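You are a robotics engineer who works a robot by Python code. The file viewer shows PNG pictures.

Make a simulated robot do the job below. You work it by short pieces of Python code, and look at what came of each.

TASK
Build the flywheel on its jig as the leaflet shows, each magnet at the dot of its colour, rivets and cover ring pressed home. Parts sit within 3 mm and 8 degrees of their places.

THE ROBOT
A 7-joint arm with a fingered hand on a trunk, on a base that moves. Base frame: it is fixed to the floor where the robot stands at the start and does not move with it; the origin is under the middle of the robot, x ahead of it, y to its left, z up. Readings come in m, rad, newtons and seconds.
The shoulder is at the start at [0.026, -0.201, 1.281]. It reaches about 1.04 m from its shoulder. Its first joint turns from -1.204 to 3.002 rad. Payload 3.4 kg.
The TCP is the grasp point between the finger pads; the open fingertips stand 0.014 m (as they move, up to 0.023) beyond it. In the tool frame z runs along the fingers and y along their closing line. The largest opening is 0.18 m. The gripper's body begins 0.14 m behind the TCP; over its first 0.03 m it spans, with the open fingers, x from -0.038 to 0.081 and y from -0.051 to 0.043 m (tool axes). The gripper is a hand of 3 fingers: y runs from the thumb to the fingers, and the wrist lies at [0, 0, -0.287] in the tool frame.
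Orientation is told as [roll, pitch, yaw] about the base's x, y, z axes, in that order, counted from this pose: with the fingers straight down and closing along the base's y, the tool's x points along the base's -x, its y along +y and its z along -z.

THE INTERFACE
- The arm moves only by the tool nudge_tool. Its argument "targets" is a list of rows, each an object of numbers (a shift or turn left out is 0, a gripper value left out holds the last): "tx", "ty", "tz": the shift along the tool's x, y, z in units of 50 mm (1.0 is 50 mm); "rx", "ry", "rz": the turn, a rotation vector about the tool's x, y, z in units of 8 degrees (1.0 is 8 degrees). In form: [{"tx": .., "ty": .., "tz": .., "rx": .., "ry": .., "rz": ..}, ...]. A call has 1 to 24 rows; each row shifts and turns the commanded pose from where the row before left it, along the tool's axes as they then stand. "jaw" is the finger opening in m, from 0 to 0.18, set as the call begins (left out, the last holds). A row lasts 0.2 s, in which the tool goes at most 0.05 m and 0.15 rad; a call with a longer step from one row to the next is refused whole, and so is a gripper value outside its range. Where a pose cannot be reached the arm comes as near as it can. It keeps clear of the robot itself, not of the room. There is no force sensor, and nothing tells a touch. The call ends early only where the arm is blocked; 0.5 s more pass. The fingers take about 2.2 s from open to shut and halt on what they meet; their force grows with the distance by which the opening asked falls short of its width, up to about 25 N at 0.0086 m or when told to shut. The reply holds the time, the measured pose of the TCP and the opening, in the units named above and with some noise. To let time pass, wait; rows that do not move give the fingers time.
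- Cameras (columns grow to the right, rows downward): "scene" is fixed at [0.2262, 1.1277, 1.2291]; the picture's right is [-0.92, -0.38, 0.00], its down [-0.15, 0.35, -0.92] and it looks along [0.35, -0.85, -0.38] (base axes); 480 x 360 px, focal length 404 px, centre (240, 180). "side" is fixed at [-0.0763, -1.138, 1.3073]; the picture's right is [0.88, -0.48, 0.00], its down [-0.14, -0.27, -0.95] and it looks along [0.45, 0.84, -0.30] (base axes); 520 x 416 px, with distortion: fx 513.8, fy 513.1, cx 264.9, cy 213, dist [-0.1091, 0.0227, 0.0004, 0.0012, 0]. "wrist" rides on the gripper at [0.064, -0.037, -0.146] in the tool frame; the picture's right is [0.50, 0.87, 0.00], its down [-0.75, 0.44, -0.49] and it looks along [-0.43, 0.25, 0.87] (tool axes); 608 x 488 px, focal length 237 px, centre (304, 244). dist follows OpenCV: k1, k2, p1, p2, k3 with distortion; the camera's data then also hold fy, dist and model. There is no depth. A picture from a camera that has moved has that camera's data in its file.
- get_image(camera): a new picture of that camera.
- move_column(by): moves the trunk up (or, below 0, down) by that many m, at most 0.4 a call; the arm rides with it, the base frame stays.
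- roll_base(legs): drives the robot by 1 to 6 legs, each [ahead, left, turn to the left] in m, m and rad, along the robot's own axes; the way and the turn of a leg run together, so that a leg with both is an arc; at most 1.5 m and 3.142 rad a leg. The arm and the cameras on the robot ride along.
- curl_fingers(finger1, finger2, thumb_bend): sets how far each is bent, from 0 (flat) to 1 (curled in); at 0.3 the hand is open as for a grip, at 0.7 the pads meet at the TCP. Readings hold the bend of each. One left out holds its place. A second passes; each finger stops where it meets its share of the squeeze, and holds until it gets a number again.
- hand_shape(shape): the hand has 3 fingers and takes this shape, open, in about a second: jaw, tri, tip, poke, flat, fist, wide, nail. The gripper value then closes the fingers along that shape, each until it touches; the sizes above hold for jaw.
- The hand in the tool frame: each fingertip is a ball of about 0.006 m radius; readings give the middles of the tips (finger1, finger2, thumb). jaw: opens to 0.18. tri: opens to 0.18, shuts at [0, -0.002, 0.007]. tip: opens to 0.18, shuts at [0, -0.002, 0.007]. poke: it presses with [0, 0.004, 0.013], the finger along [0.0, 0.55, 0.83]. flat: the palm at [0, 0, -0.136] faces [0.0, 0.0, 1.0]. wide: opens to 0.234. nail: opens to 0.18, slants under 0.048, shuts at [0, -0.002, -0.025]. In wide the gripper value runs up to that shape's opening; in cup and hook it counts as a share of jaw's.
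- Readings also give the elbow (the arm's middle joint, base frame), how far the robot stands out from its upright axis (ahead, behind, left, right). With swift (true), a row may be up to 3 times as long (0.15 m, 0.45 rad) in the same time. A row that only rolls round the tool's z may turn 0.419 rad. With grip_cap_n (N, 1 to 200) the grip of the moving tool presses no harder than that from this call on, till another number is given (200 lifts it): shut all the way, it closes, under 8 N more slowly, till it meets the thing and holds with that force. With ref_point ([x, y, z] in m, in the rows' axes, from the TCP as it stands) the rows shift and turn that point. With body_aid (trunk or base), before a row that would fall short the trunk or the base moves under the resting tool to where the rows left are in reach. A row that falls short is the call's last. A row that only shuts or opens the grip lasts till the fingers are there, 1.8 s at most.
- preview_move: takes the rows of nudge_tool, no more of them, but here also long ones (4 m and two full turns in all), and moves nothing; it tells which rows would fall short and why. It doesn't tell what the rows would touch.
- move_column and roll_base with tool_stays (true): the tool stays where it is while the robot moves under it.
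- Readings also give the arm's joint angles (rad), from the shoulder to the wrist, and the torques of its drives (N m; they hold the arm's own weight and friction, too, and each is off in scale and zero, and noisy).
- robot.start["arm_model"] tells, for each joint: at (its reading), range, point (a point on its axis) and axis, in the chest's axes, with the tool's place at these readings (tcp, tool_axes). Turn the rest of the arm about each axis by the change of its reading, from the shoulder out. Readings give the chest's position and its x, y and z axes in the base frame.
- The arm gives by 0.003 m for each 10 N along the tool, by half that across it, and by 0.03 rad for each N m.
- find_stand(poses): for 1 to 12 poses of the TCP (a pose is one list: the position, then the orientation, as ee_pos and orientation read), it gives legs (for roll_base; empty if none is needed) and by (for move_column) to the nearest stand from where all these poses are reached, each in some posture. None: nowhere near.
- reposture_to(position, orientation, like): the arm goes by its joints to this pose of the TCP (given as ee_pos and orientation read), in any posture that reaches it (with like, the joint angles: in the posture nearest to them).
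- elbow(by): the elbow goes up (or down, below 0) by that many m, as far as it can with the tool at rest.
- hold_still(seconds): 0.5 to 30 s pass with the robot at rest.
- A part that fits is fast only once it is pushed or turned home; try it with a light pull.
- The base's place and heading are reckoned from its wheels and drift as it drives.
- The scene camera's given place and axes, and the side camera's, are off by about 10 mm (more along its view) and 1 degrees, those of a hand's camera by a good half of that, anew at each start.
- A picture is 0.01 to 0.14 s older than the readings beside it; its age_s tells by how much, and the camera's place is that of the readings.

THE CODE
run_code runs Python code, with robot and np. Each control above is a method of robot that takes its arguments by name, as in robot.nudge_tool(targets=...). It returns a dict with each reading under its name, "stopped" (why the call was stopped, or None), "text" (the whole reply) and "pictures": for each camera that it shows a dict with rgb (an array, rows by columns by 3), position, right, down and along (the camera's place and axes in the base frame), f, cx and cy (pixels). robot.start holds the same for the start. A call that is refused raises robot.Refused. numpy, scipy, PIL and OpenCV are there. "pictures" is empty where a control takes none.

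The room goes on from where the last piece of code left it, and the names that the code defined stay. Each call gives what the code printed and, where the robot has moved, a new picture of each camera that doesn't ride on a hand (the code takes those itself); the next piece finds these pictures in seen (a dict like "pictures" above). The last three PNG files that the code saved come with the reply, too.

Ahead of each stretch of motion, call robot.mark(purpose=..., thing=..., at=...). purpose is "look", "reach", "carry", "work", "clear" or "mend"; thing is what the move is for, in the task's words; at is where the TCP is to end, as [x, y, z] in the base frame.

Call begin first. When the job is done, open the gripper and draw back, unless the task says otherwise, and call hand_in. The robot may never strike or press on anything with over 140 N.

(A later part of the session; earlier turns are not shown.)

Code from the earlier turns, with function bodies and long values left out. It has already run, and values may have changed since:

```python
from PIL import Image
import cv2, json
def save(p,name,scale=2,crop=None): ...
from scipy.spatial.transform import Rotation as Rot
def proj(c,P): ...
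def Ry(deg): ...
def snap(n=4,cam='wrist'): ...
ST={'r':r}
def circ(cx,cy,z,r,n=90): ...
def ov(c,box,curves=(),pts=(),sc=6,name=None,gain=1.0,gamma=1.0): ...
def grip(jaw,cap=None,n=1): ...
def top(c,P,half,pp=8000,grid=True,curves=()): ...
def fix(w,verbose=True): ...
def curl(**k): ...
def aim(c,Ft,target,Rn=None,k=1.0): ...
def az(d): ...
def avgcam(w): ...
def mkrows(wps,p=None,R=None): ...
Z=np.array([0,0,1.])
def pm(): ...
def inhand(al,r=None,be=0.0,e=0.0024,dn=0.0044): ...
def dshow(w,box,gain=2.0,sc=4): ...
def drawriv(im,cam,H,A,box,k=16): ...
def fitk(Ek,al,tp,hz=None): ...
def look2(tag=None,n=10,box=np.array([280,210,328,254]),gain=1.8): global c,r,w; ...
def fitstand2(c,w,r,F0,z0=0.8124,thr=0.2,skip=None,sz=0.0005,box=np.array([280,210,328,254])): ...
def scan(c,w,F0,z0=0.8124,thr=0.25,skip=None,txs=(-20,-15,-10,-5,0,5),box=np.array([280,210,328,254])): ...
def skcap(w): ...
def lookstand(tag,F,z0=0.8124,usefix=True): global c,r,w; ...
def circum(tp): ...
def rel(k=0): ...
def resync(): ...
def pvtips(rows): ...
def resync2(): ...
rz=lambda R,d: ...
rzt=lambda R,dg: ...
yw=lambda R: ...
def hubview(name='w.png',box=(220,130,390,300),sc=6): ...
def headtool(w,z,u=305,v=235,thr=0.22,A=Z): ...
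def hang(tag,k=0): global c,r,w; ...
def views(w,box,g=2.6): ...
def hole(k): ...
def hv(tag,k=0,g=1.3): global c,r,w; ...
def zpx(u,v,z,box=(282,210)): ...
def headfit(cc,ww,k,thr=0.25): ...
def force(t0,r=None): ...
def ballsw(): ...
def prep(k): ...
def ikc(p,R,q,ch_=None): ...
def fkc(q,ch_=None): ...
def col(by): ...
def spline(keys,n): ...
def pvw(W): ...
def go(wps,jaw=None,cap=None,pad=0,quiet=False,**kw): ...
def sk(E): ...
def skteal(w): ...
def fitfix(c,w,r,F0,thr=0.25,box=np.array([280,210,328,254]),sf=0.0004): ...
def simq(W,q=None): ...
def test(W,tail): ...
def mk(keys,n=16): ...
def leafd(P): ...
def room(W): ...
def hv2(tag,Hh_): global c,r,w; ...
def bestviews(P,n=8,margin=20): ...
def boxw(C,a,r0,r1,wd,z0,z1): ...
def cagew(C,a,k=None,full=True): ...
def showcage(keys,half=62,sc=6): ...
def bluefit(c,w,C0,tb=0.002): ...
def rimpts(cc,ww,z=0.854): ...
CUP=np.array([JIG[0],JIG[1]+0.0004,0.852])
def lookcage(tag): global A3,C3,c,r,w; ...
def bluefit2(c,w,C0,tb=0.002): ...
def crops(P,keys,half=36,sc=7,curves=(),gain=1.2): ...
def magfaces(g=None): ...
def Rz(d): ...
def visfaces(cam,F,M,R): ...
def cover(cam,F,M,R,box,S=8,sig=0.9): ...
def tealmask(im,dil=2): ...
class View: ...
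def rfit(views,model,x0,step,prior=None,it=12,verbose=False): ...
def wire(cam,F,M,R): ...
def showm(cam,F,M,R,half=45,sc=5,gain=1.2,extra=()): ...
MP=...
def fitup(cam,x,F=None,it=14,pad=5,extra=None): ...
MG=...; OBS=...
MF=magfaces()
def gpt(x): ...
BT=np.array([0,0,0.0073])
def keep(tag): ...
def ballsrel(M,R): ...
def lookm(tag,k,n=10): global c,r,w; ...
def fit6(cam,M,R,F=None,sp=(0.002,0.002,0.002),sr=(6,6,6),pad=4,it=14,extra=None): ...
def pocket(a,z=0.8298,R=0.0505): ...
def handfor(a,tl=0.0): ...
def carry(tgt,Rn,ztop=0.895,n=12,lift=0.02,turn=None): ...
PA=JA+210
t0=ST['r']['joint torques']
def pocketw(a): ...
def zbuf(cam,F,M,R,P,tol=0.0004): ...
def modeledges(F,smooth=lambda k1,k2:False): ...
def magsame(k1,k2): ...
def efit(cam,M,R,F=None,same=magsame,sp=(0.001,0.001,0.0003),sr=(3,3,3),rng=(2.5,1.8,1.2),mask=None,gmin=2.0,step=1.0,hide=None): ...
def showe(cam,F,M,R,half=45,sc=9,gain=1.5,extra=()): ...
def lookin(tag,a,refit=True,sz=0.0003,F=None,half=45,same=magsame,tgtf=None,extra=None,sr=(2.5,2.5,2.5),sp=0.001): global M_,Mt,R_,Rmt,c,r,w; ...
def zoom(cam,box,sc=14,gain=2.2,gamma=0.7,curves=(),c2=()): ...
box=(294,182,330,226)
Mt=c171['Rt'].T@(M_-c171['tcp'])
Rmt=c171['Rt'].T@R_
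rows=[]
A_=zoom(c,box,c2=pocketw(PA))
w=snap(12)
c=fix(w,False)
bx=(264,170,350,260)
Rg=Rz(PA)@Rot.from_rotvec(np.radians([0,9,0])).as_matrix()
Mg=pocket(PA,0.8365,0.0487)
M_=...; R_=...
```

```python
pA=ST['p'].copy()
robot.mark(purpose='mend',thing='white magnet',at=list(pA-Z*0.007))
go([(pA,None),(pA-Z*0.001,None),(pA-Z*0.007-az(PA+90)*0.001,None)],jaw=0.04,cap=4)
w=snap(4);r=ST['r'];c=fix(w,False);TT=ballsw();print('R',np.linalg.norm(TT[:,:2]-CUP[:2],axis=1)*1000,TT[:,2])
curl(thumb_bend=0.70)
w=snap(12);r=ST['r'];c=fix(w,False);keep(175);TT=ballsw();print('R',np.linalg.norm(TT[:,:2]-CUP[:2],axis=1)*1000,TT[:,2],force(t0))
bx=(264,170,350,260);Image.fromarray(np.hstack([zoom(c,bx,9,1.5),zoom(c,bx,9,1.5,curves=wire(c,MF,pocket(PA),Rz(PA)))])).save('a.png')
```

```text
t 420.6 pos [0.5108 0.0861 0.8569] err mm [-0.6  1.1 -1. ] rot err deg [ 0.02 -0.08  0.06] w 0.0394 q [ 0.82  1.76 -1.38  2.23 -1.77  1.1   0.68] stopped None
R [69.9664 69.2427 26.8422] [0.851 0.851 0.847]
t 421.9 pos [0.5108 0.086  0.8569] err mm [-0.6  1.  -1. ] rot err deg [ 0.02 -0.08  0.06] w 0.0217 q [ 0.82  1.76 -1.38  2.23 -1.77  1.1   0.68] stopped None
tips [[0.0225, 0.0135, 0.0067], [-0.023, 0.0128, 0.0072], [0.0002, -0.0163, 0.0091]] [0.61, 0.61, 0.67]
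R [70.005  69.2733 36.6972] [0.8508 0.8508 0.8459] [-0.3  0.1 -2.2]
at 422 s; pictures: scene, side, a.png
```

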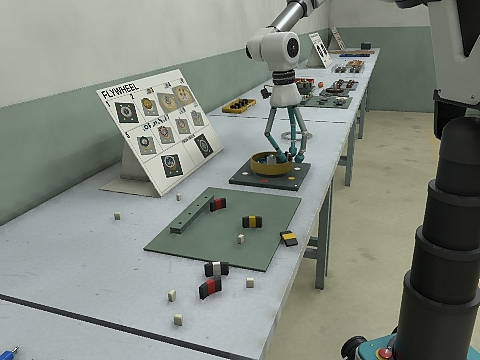

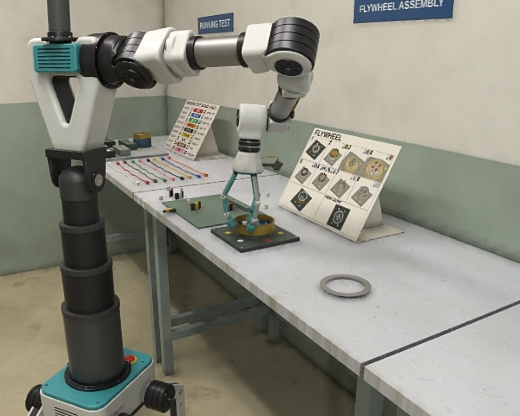

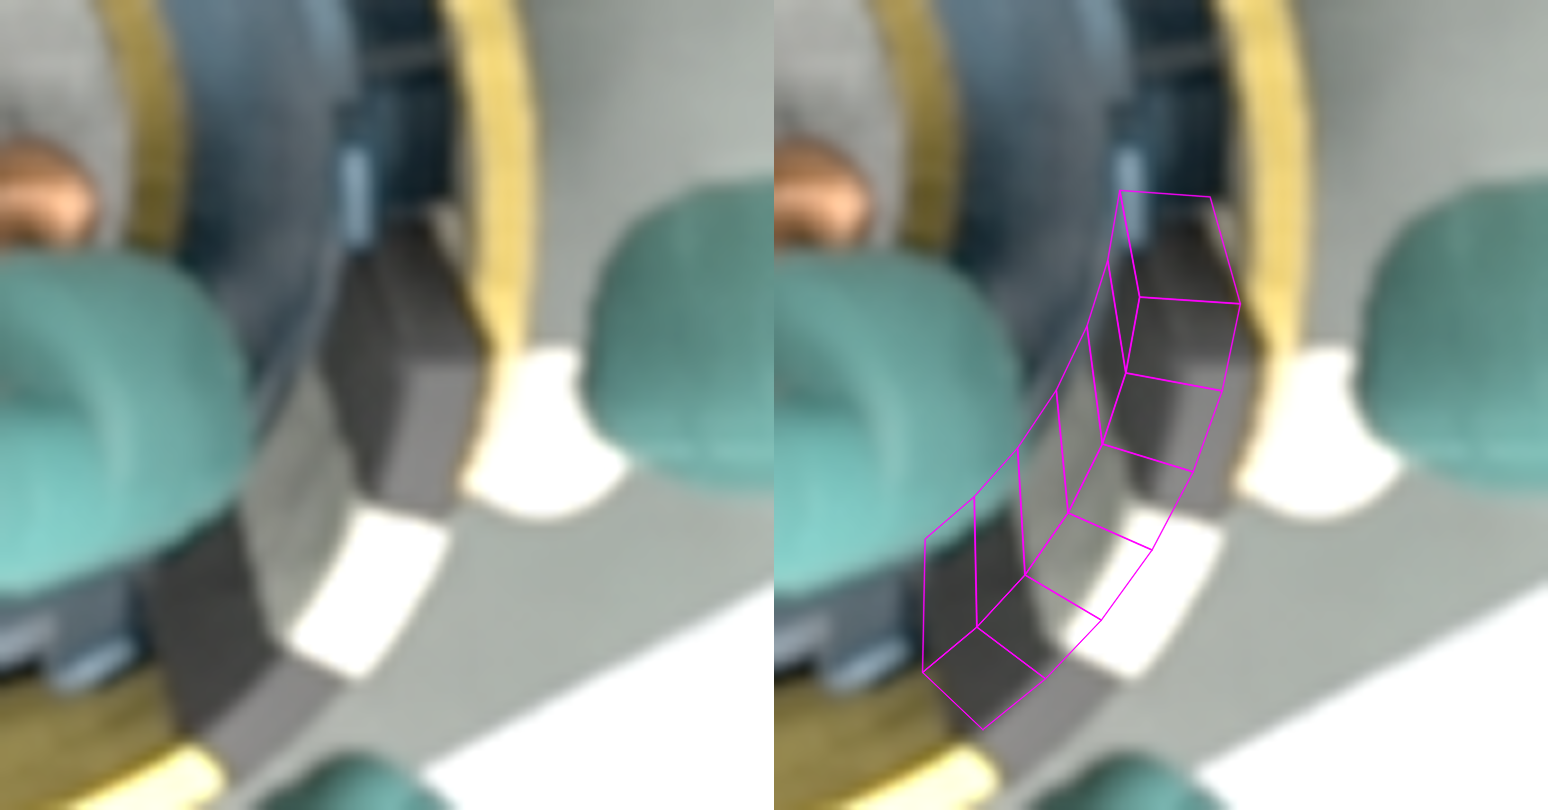

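```python
curl(thumb_bend=0.70)
w=snap(12);r=ST['r'];c=fix(w,False);keep(176);TT=ballsw();print('R',np.linalg.norm(TT[:,:2]-CUP[:2],axis=1)*1000,TT[:,2],force(t0))
Image.fromarray(np.hstack([zoom(c,bx,9,1.5),zoom(c,bx,9,1.5,curves=wire(c,MF,pocket(PA),Rz(PA)))])).save('a.png')
```

```text
t 422.8 pos [0.5116 0.0867 0.8568] err mm [ 0.2  1.7 -1.1] rot err deg [ 0.02 -0.08  0.06] w 0.0164 q [ 0.82  1.75 -1.38  2.23 -1.77  1.1   0.68] stopped None
tips [[0.0225, 0.0135, 0.0067], [-0.023, 0.0128, 0.0072], [-0.0004, -0.0085, 0.0085]] [0.61, 0.61, 0.69]
R [69.2951 68.3881 43.5519] [0.8504 0.8504 0.8469] [ 2.   1.2 -3.2]
at 423 s; pictures: scene, side, a.png
```

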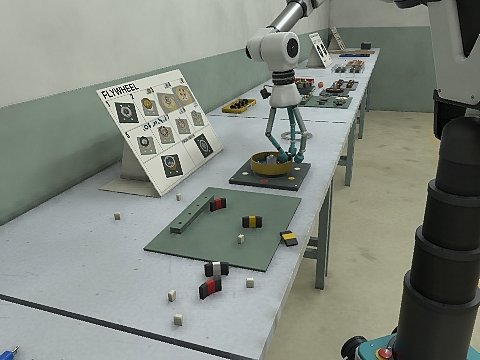

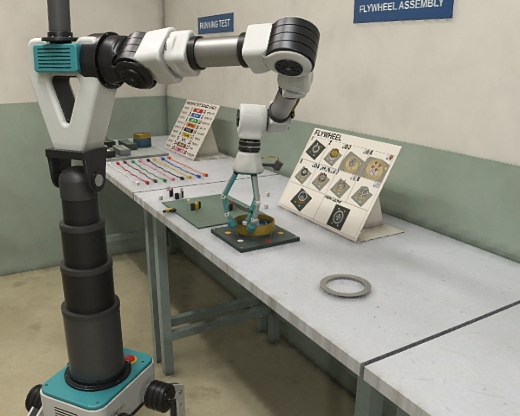

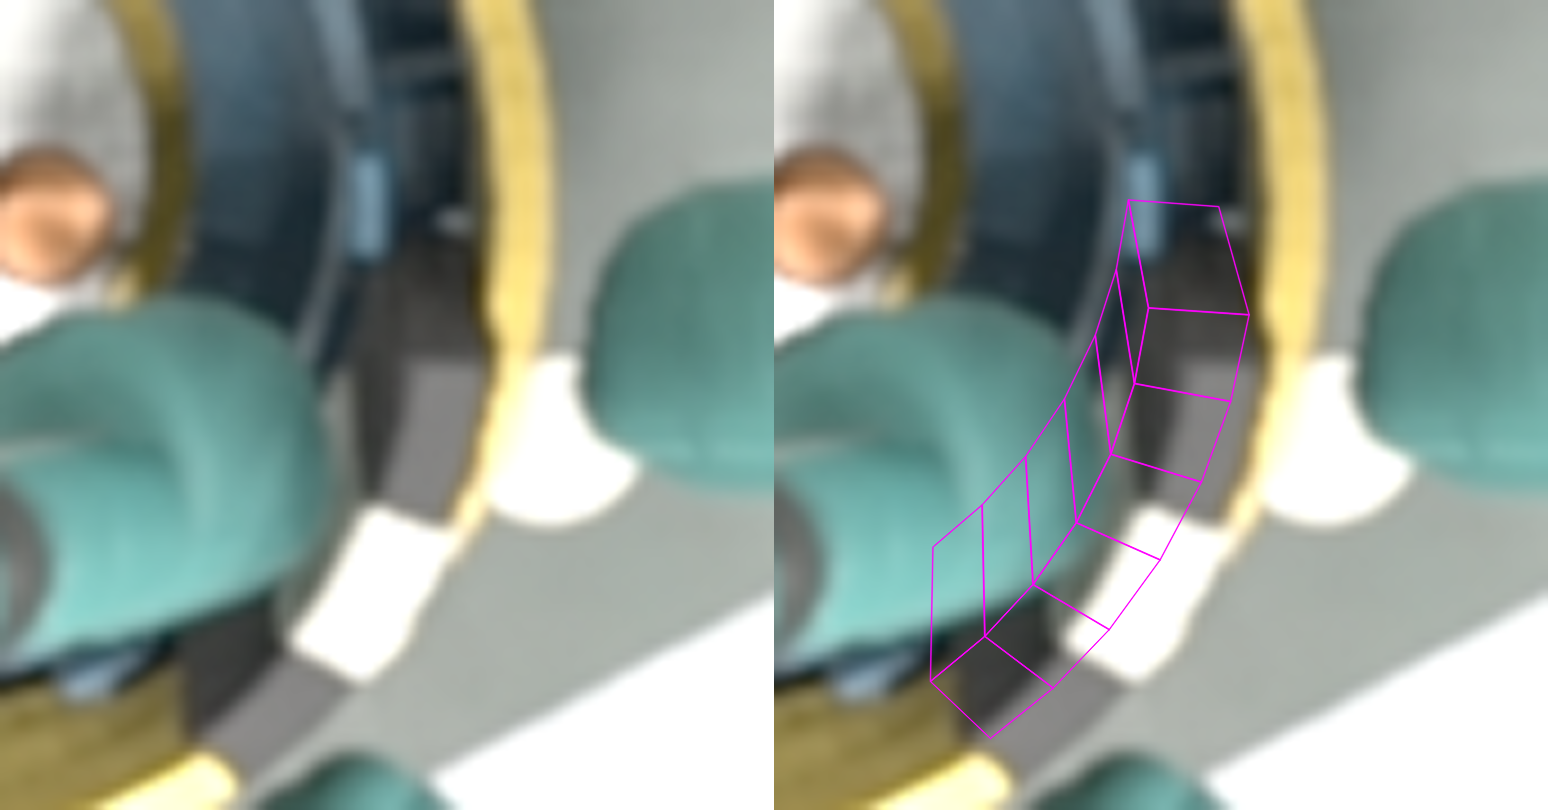

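```python
M_,R_,y,sd,rms,n=efit(c,pocket(PA,0.837,0.0513),Rz(PA),sp=(0.002,0.002,0.0004),sr=(3,3,3),rng=(3,2,1.2))
print(((M_-pocket(PA))@Rz(PA)*1000).round(1),np.degrees(Rot.from_matrix(Rz(PA).T@R_).as_rotvec()).round(1),rms,n)
Image.fromarray(showe(c,MF,M_,R_,extra=pocketw(PA))).save('b.png')
robot.mark(purpose='clear',thing='white magnet',at=list(ST['p']))
curl(thumb_bend=0.655)
w=snap(12);r=ST['r'];c=fix(w,False);keep(177)
Image.fromarray(np.hstack([zoom(c,bx,9,1.5),zoom(c,bx,9,1.5,curves=wire(c,MF,pocket(PA),Rz(PA)))])).save('a.png')
```

```text
[1.1 1.1 7.2] [2.1 1.8 1.9] 0.3706111316851874 37
t 424.1 pos [0.5122 0.0855 0.8577] err mm [ 0.8  0.5 -0.2] rot err deg [ 0.02 -0.08  0.06] w 0.0232 q [ 0.82  1.76 -1.38  2.23 -1.77  1.1   0.68] stopped None
tips [[0.0225, 0.0135, 0.0067], [-0.023, 0.0128, 0.0072], [0.0004, -0.0174, 0.0073]] [0.61, 0.61, 0.65]
at 424 s; pictures: scene, side, b.png, a.png
```

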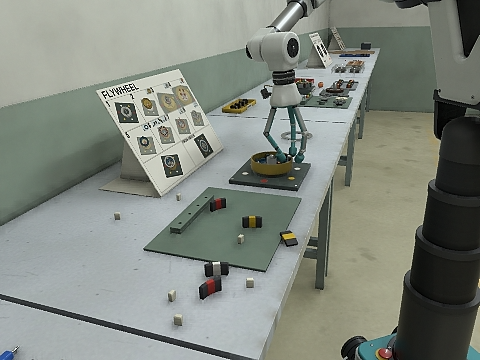

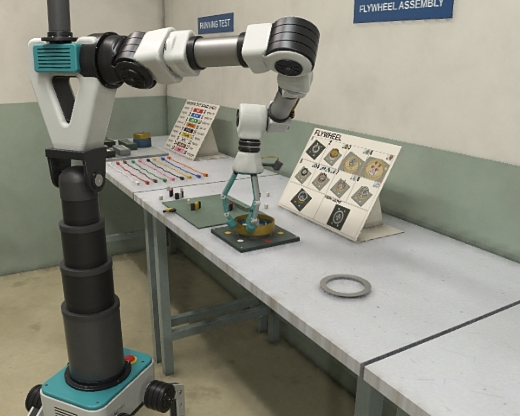

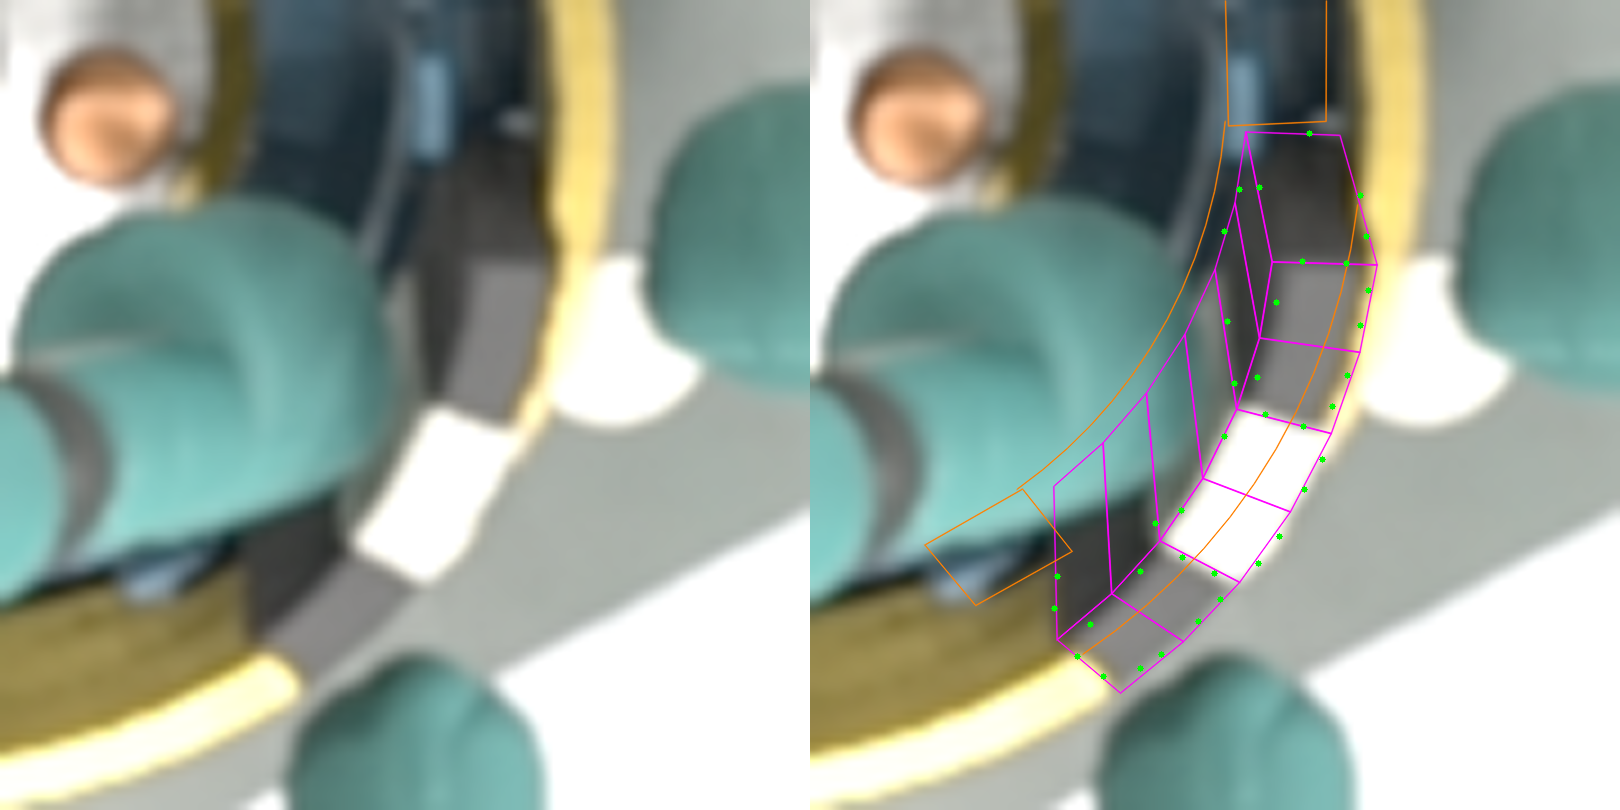

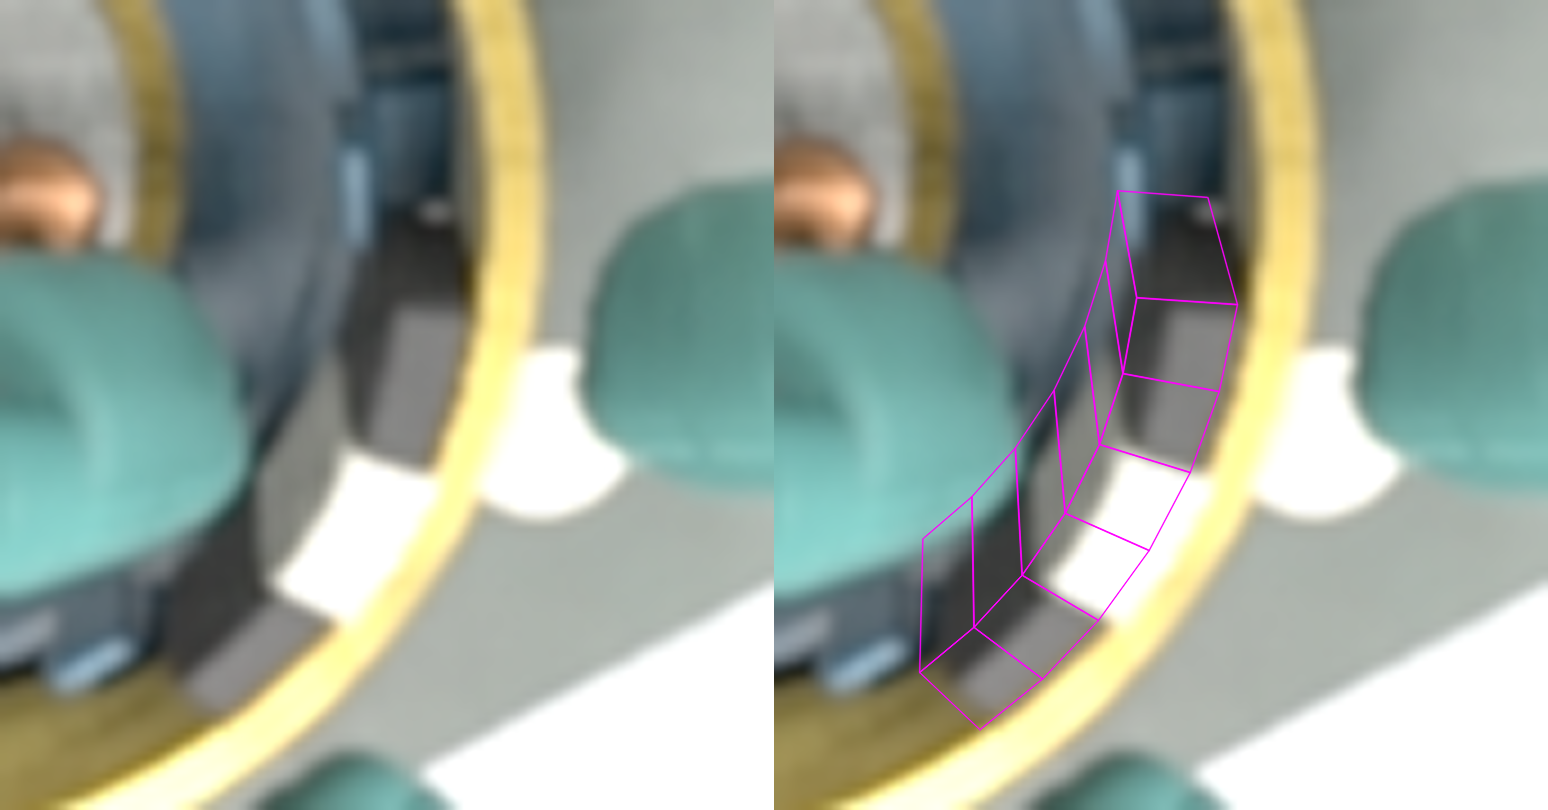

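```python
def magfaces2(g):
    Ri,Ro,ha,H,hb,b,be=g;Rm=0.0505;F=[]
    def ring(z,ins,ine):
        A=np.radians([-ha+np.degrees(ine/Rm),-(ha+hb)/2,-hb,0,hb,(ha+hb)/2,ha-np.degrees(ine/Rm)])
        return [[np.array([R*np.cos(a)-Rm,R*np.sin(a),z]) for a in A] for R in (Ri+ins,Ro-ins)]
    Ls=[ring(0,b,be),ring(b,0,0),ring(H-b,0,0),ring(H,b,be)]
    for i in range(6):
        I,O=Ls[3];F.append(([I[i],O[i],O[i+1],I[i+1]],i//2));I,O=Ls[0];F.append(([I[i],I[i+1],O[i+1],O[i]],3+i//2))
        for j in range(3):
            (I0,O0),(I1,O1)=Ls[j],Ls[j+1]
            F+=[([O0[i],O0[i+1],O1[i+1],O1[i]],6+i),([I0[i],I1[i],I1[i+1],I0[i+1]],12+i)]
    for j in range(3):
        (I0,O0),(I1,O1)=Ls[j],Ls[j+1];F+=[([I0[0],O0[0],O1[0],I1[0]],18),([I0[-1],I1[-1],O1[-1],O0[-1]],19)]
    return [(np.array(p),k) for p,k in F]
ims=[]
for cc,x,hf in [(OBS[0][1],OBS[0][2],45),(OBS[4][1],OBS[4][2],45),(OBS[3][1],OBS[3][2],45),(c168,MP['W1'],30)]:
    u,v=proj(cc,np.array(x[:3])+Z*0.012)[0];u=int(max(u,hf));v=int(max(v,hf));ims.append(cv2.resize(ov(cc,(u-hf,v-hf,u+hf,v+hf),sc=8,gain=2.0,gamma=0.8),(720,720)))
Image.fromarray(np.vstack([np.hstack(ims[:2]),np.hstack(ims[2:])])).save('b.png')
M_,R_,y,sd,rms,n=efit(c,pocket(PA,0.830,0.0515),Rz(PA),sp=(0.002,0.002,0.002),sr=(1,1,2),rng=(3,2,1.2))
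print(((M_-pocket(PA))@Rz(PA)*1000).round(1),np.degrees(Rot.from_matrix(Rz(PA).T@R_).as_rotvec()).round(1),rms,n)
Image.fromarray(showe(c,MF,M_,R_,extra=pocketw(PA))).save('a.png')
```

```text
[2.  0.8 0.7] [ 0.6 -0.3  1. ] 0.4395127955504334 40
at 424 s; pictures: b.png, a.png
```

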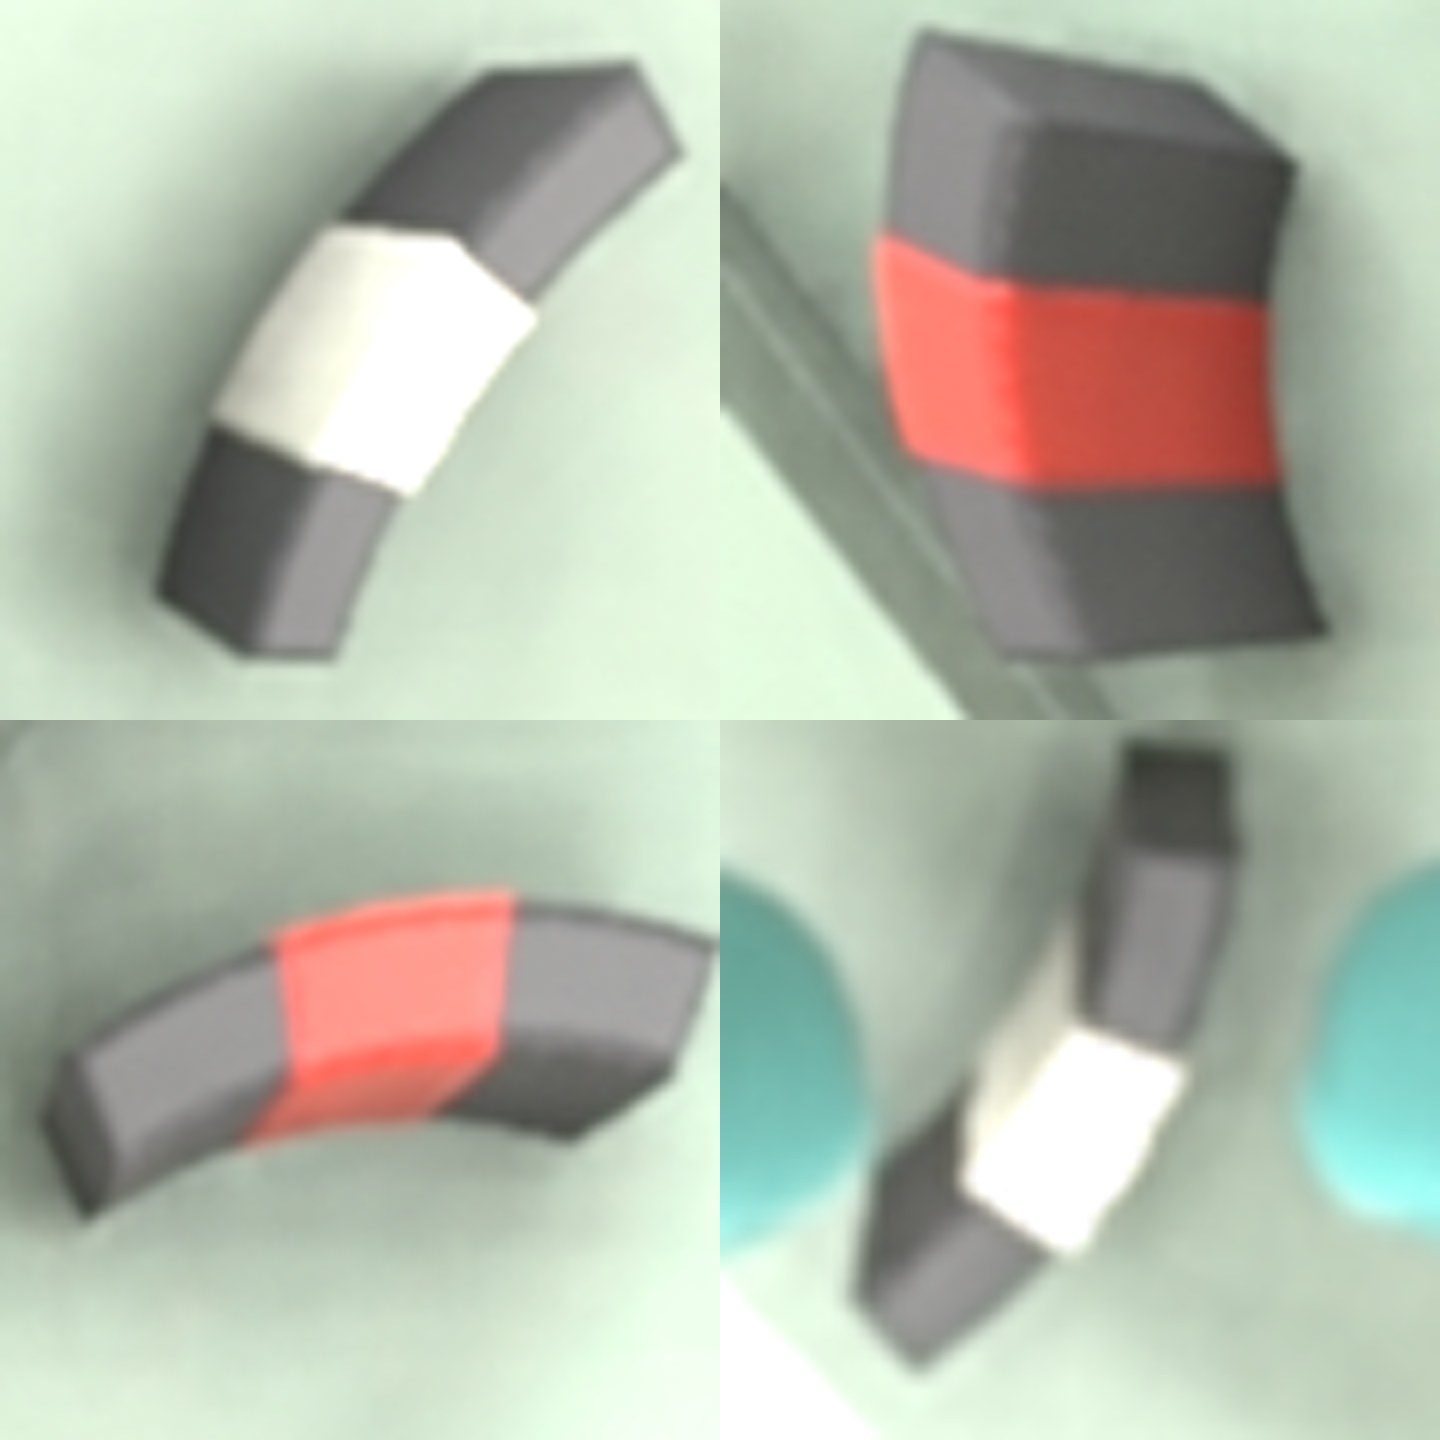

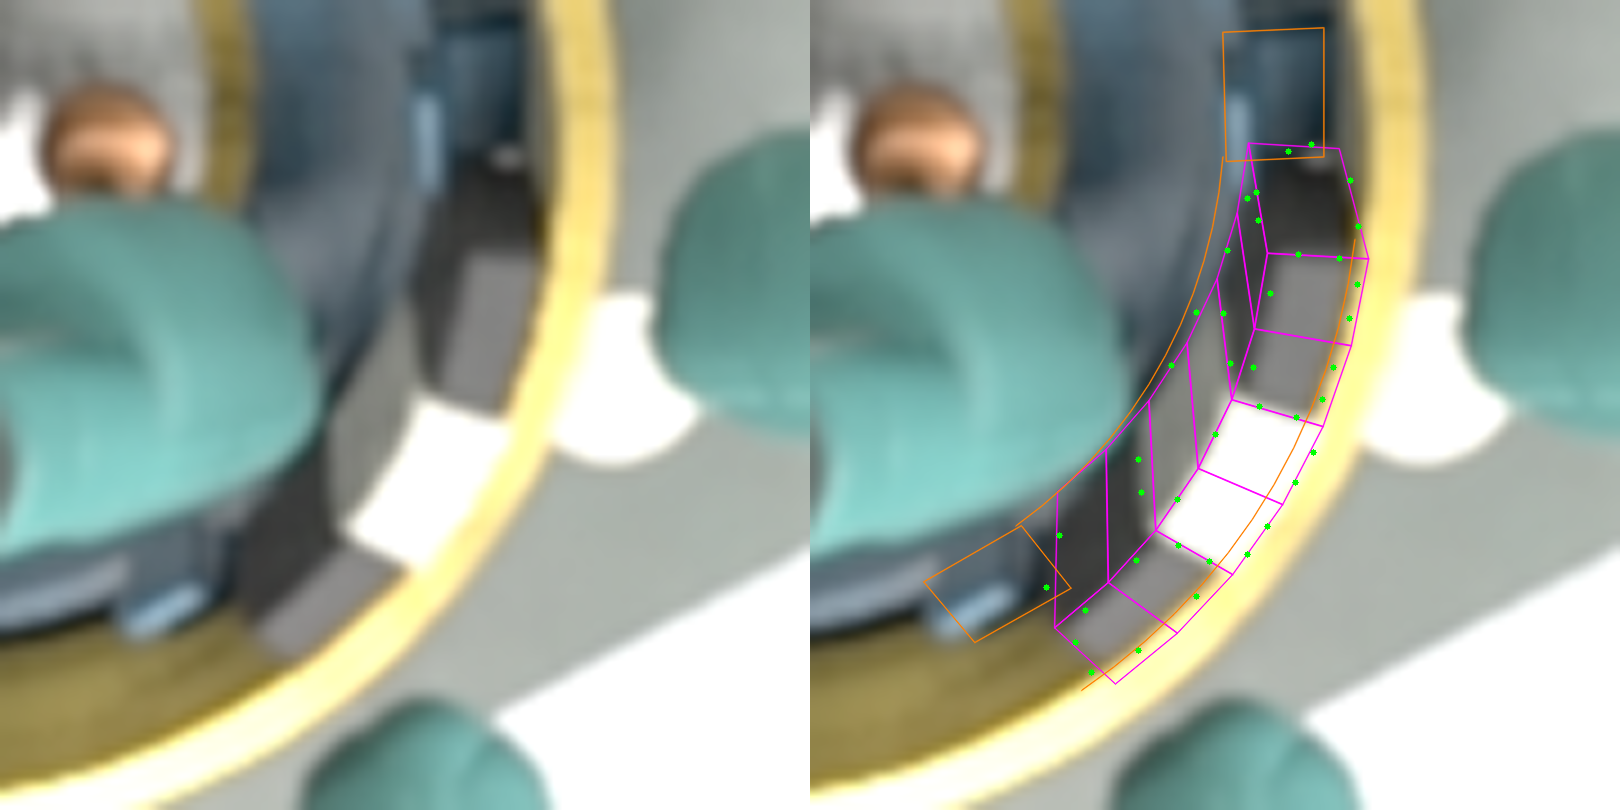

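```python
def magfaces3(g,own=False):
    F=magfaces2(np.r_[g[:6],0.0])
    if own:
        F=[(p,(20+(k-6)//2+(6 if p[:,2].mean()>0.01 else 0)) if (6<=k<18 and np.ptp(p[:,2])<0.005) else k) for p,k in F]
    return F
g=np.r_[MG,0.0009];OB2=[o for o in OBS[:6]]+[('W1',c168,MP['W1']),('W1',c169,MP['W1'])]
OB2=[(k,cc,fitup(cc,x,magfaces3(g,True),it=5)[0]) for k,cc,x in OB2]
for rep in range(2):
    Vs=[View(cc,magfaces3(g,True),np.array(x[:3]),Rz(x[3])) for k,cc,x in OB2]
    g,sd,rms=rfit(Vs,lambda g:[(magfaces3(g,True),np.array(x[:3]),Rz(x[3])) for k,cc,x in OB2],g,[0.0003,0.0003,0.4,0.0004,0.4,0.0002],it=5,prior=lambda g:np.array([(g[1]-0.0545)/0.00002]))
    OB2=[(k,cc,fitup(cc,x,magfaces3(g,True),it=5)[0]) for k,cc,x in OB2];print(g,rms)
MG2=g;MF=magfaces3(g);MFo=magfaces3(g,True);MH=g[3]
for k,cc,x in OB2[-2:]:
    M0,R0_,y,sd,rms,n=efit(cc,np.array(x[:3]),Rz(x[3]),sp=(0.002,0.002,0.0002));print((y[:3]*1000).round(1),y[3:].round(1),sd[3:].round(1),rms,n)
for cc,z0,sz in ((c171,0.8556,0.0003),(c176,0.837,0.0004),(c177,0.830,0.002)):
    M_,R_,y,sd,rms,n=efit(cc,pocket(PA,z0,0.0515 if cc is not c171 else 0.048)+(az(PA+90)*0.0015 if cc is c171 else 0),Rz(PA),sp=(0.002,0.002,sz),sr=(3,3,3) if cc is not c177 else (1,1,2),rng=(3,2,1.2))
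    print(((M_-pocket(PA))@Rz(PA)*1000).round(1),np.degrees(Rot.from_matrix(Rz(PA).T@R_).as_rotvec()).round(1),rms,n)
    Image.fromarray(showe(cc,MF,M_,R_,extra=pocketw(PA))).save('b.png' if cc is c171 else 'a.png')
```

```text
[ 0.0466  0.0545 22.8496  0.0219  7.8488  0.0009] 3.84922008733058
[ 0.0466  0.0545 22.8496  0.0219  7.8488  0.0009] 3.8397017113299463
[0.2 0.3 0. ] [1.1 1.6 0.2] [0.7 0.5 0.3] 0.3775642029944562 36
[0.2 0.3 0.1] [1.3 0.2 1. ] [0.6 0.5 0.3] 0.40572177804214854 42
[-3.6  1.8 25.8] [ 2.2  0.9 -0.2] 0.27095171852220445 18
[1.5 1.4 7.4] [2.2 0.7 1.9] 0.4235505467737927 43
[2.2 0.7 0.1] [ 0.9 -0.5  0.5] 0.4442206275034021 43
at 424 s; pictures: b.png, a.png
```

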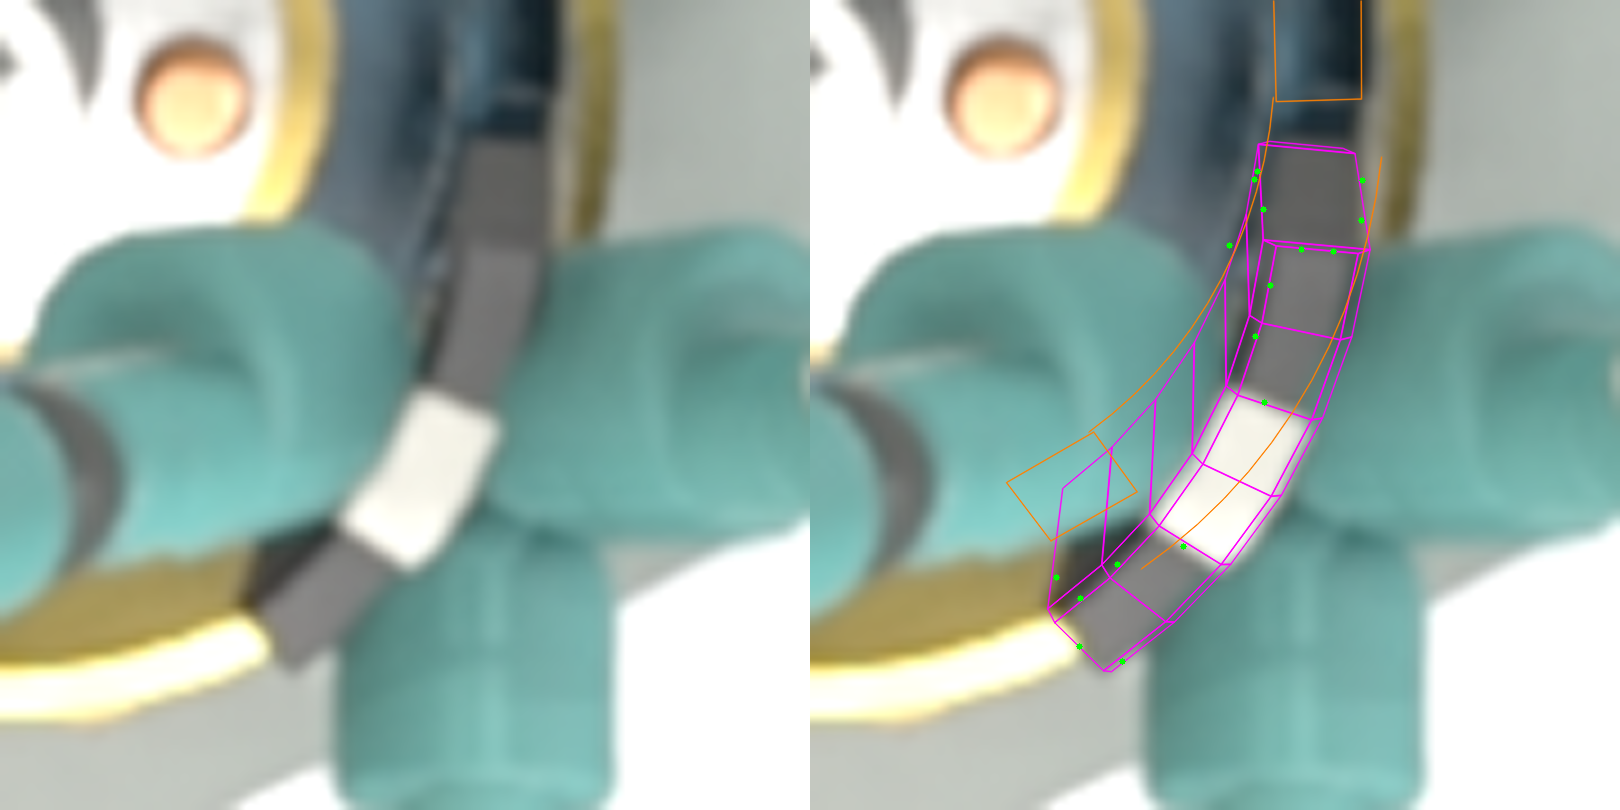

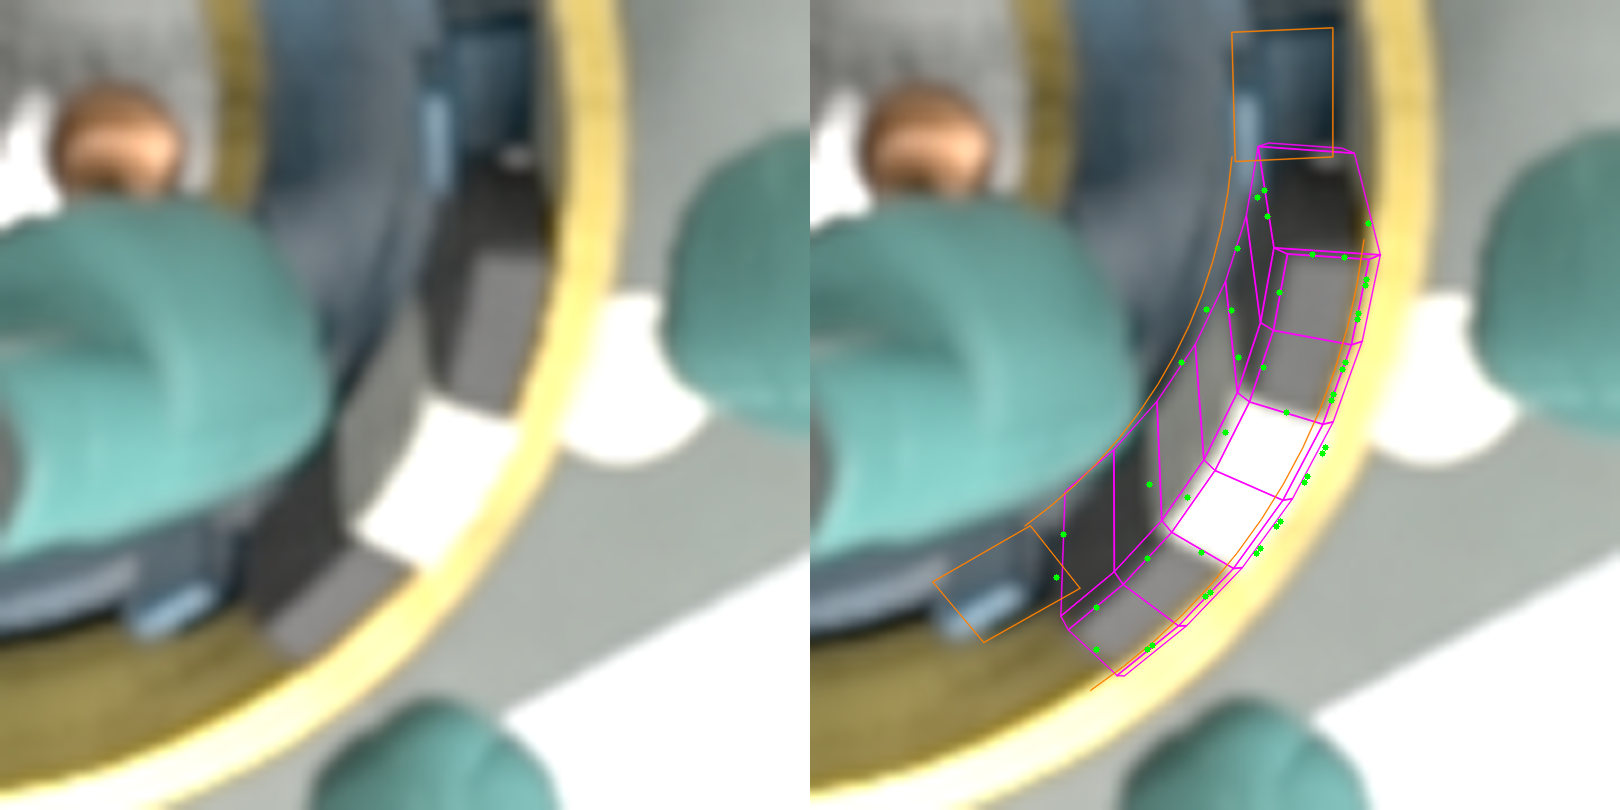

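```python
def pocket(a,z=0.8298,R=0.052): return np.r_[CUP[:2]+az(a)[:2]*R,z]
def lookm(tag,k,n=10):
    global w,c,r
    w=snap(n);r=ST['r'];c=avgcam(w);keep(tag);x,rms=fitup(c,MP[k],MFo);MP[k]=x
    print(k,np.round(x,4),'rms %.1f'%rms,'tcp-grip (out,tang,up)',((c['tcp']+c['Rt']@BT-gpt(x))@Rz(x[3])*1000).round(1),'yaw err %.1f'%((yw(c['Rt'])-x[3]+90+180)%360-180),'balls',ballsrel(np.array(x[:3]),Rz(x[3])).tolist())
    Image.fromarray(showm(c,MF,np.array(x[:3]),Rz(x[3]),60,7)).save('a.png');return x
def travel(tgt,yaw,lift=0.022,ztop=0.885,turn=None,n=9):
    return carry(tgt,Ry(yaw),ztop,n,lift,turn)[1:]
GD=0.003;OUT=0.002
x=MP['Y1'];tgt=gpt(x)+Z*(0.0073+0.018)
W=travel(tgt,x[3]+270);print(np.array([w_[0] for w_ in W]).round(3)[::2],len(mkrows(W)[0]))
robot.mark(purpose='reach',thing='yellow magnet',at=list(gpt(x)+Z*0.0073))
go(W,jaw=0.032,cap=8)
x=lookm(178,'Y1');save(w,'b.png',2)
```

```text
[[0.511 0.085 0.88 ]
 [0.511 0.104 0.882]
 [0.51  0.154 0.884]
 [0.508 0.222 0.885]
 [0.506 0.295 0.885]
 [0.504 0.361 0.885]
 [0.503 0.408 0.881]
 [0.503 0.424 0.856]] 16
t 427.9 pos [0.5039 0.4234 0.8514] err mm [ 1.2 -0.7  1.2] rot err deg [ 0.09  0.1  -0.14] w 0.0324 q [ 1.06  0.78 -1.32  1.89 -1.96  1.56 -0.19] stopped None
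Y1 [  0.5      0.4245   0.806  -68.3522] rms 3.5 tcp-grip (out,tang,up) [ 0.1  3.8 18.8] yaw err -0.2 balls [[12.9, 23.5, 38.7], [12.6, -15.4, 38.3], [-20.9, 3.7, 37.9]]
at 428 s; pictures: scene, side, a.png, b.png
```

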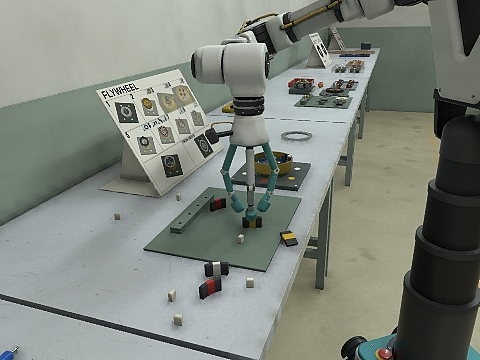

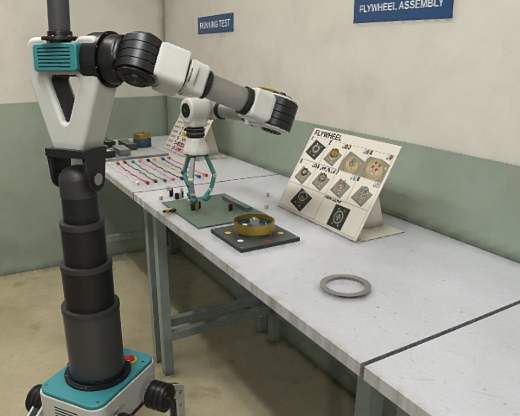

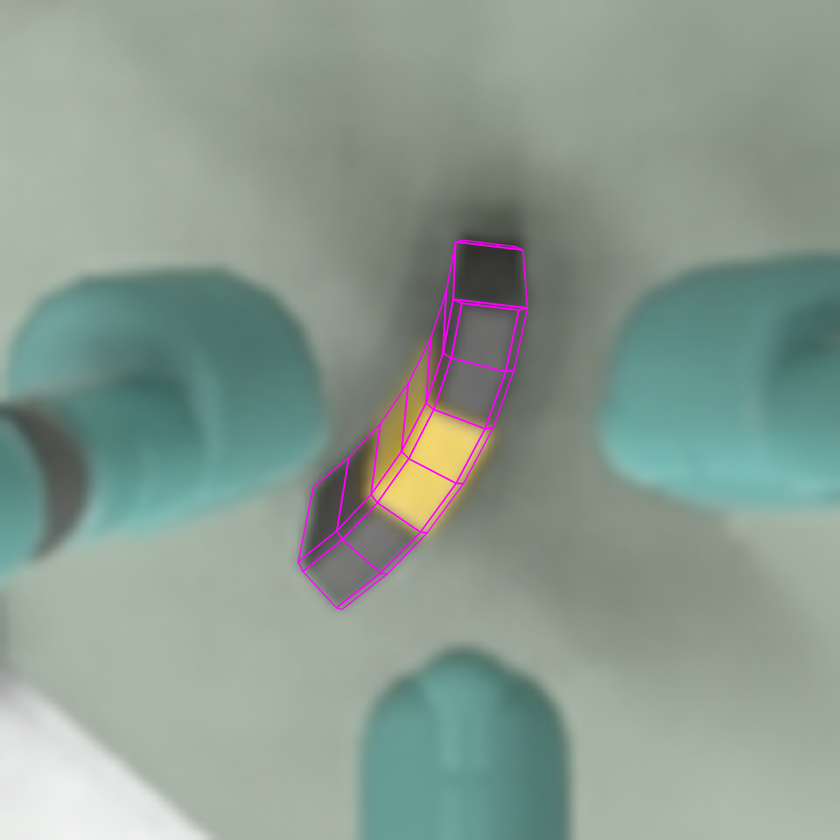

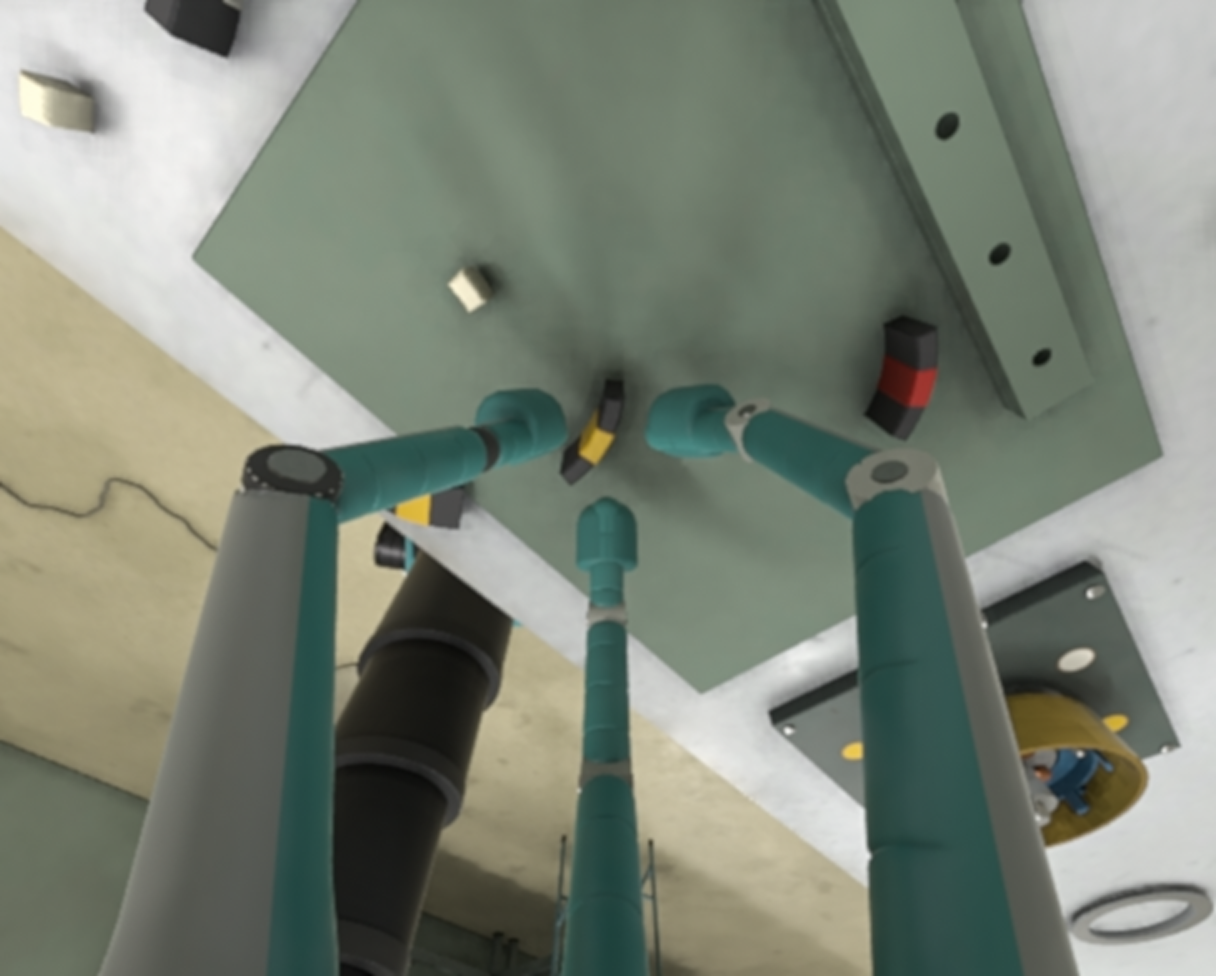

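```python
def pick(k,tag,jaw=0.005):
    global w,c,r,Mt,Rmt,M_,R_
    x=MP[k];Rn=Ry(x[3]+270);tgt=aim(c,BT,gpt(x),Rn);pA=ST['p'].copy();h=pA[2]-tgt[2]
    go([(np.r_[tgt[:2],pA[2]-0.35*h],Rn),(np.r_[tgt[:2],pA[2]-0.8*h],None),(tgt,None)],jaw=0.022,quiet=True)
    x=lookm(tag,k);e=(c['tcp']+c['Rt']@BT-gpt(x))@Rz(x[3]);hb=ballsrel(np.array(x[:3]),Rz(x[3]))[:,2].mean()/1000-(MH-GD)
    if abs(e[0])>0.0017 or abs(e[1])>0.0025 or not -0.0012<hb<0.0007:
        go([(ST['p']-Rz(x[3])@np.r_[e[:2],hb],None)],quiet=True);x=lookm(tag,k);hb=ballsrel(np.array(x[:3]),Rz(x[3]))[:,2].mean()/1000-(MH-GD)
        if hb>0.0012: print('NOT CLOSED');return
    grip(jaw,8)
    w=snap(12);r=ST['r'];c=avgcam(w);keep(tag+1);dz=c['tcp'][2]-globals()['c%d'%tag]['tcp'][2]
    M_,R_,y,sd,rms=fit6(c,np.array(x[:3])+Z*dz/2,Rz(x[3]),MFo,sp=(0.002,0.002,0.0001),sr=(2,3,3));print('in hand',(y[:3]*1000).round(1),y[3:].round(1),round(rms,1),ballsrel(M_,R_).tolist())
    Mt=c['Rt'].T@(M_-c['tcp']);Rmt=c['Rt'].T@R_
    Image.fromarray(showm(c,MF,M_,R_,45,9,1.5)).save('a.png')
pick('Y1',179)
```

```text
Y1 [  0.4984   0.425    0.806  -68.9041] rms 3.5 tcp-grip (out,tang,up) [-1.   0.4 -1. ] yaw err 0.2 balls [[10.6, 15.2, 18.4], [9.6, -14.0, 18.1], [-16.0, 0.4, 17.8]]
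t 430.2 pos [0.4995 0.4236 0.8314] err mm [0.4 0.8 0.1] rot err deg [ 0.09  0.1  -0.3 ] w 0.0096 q [ 1.04  0.78 -1.33  1.89 -1.98  1.54 -0.18] stopped None
tips [[0.0044, 0.0053, 0.0049], [-0.0061, 0.0057, 0.006], [0.0003, -0.0097, 0.007]] [0.7, 0.7, 0.68]
in hand [ 0.1 -0.6  0. ] [ 0.8 -3.4  1.9] 2.4 [[7.0, 5.2, 19.6], [7.0, -5.3, 18.6], [-8.2, 1.5, 18.5]]
at 430 s; pictures: scene, side, a.png
```

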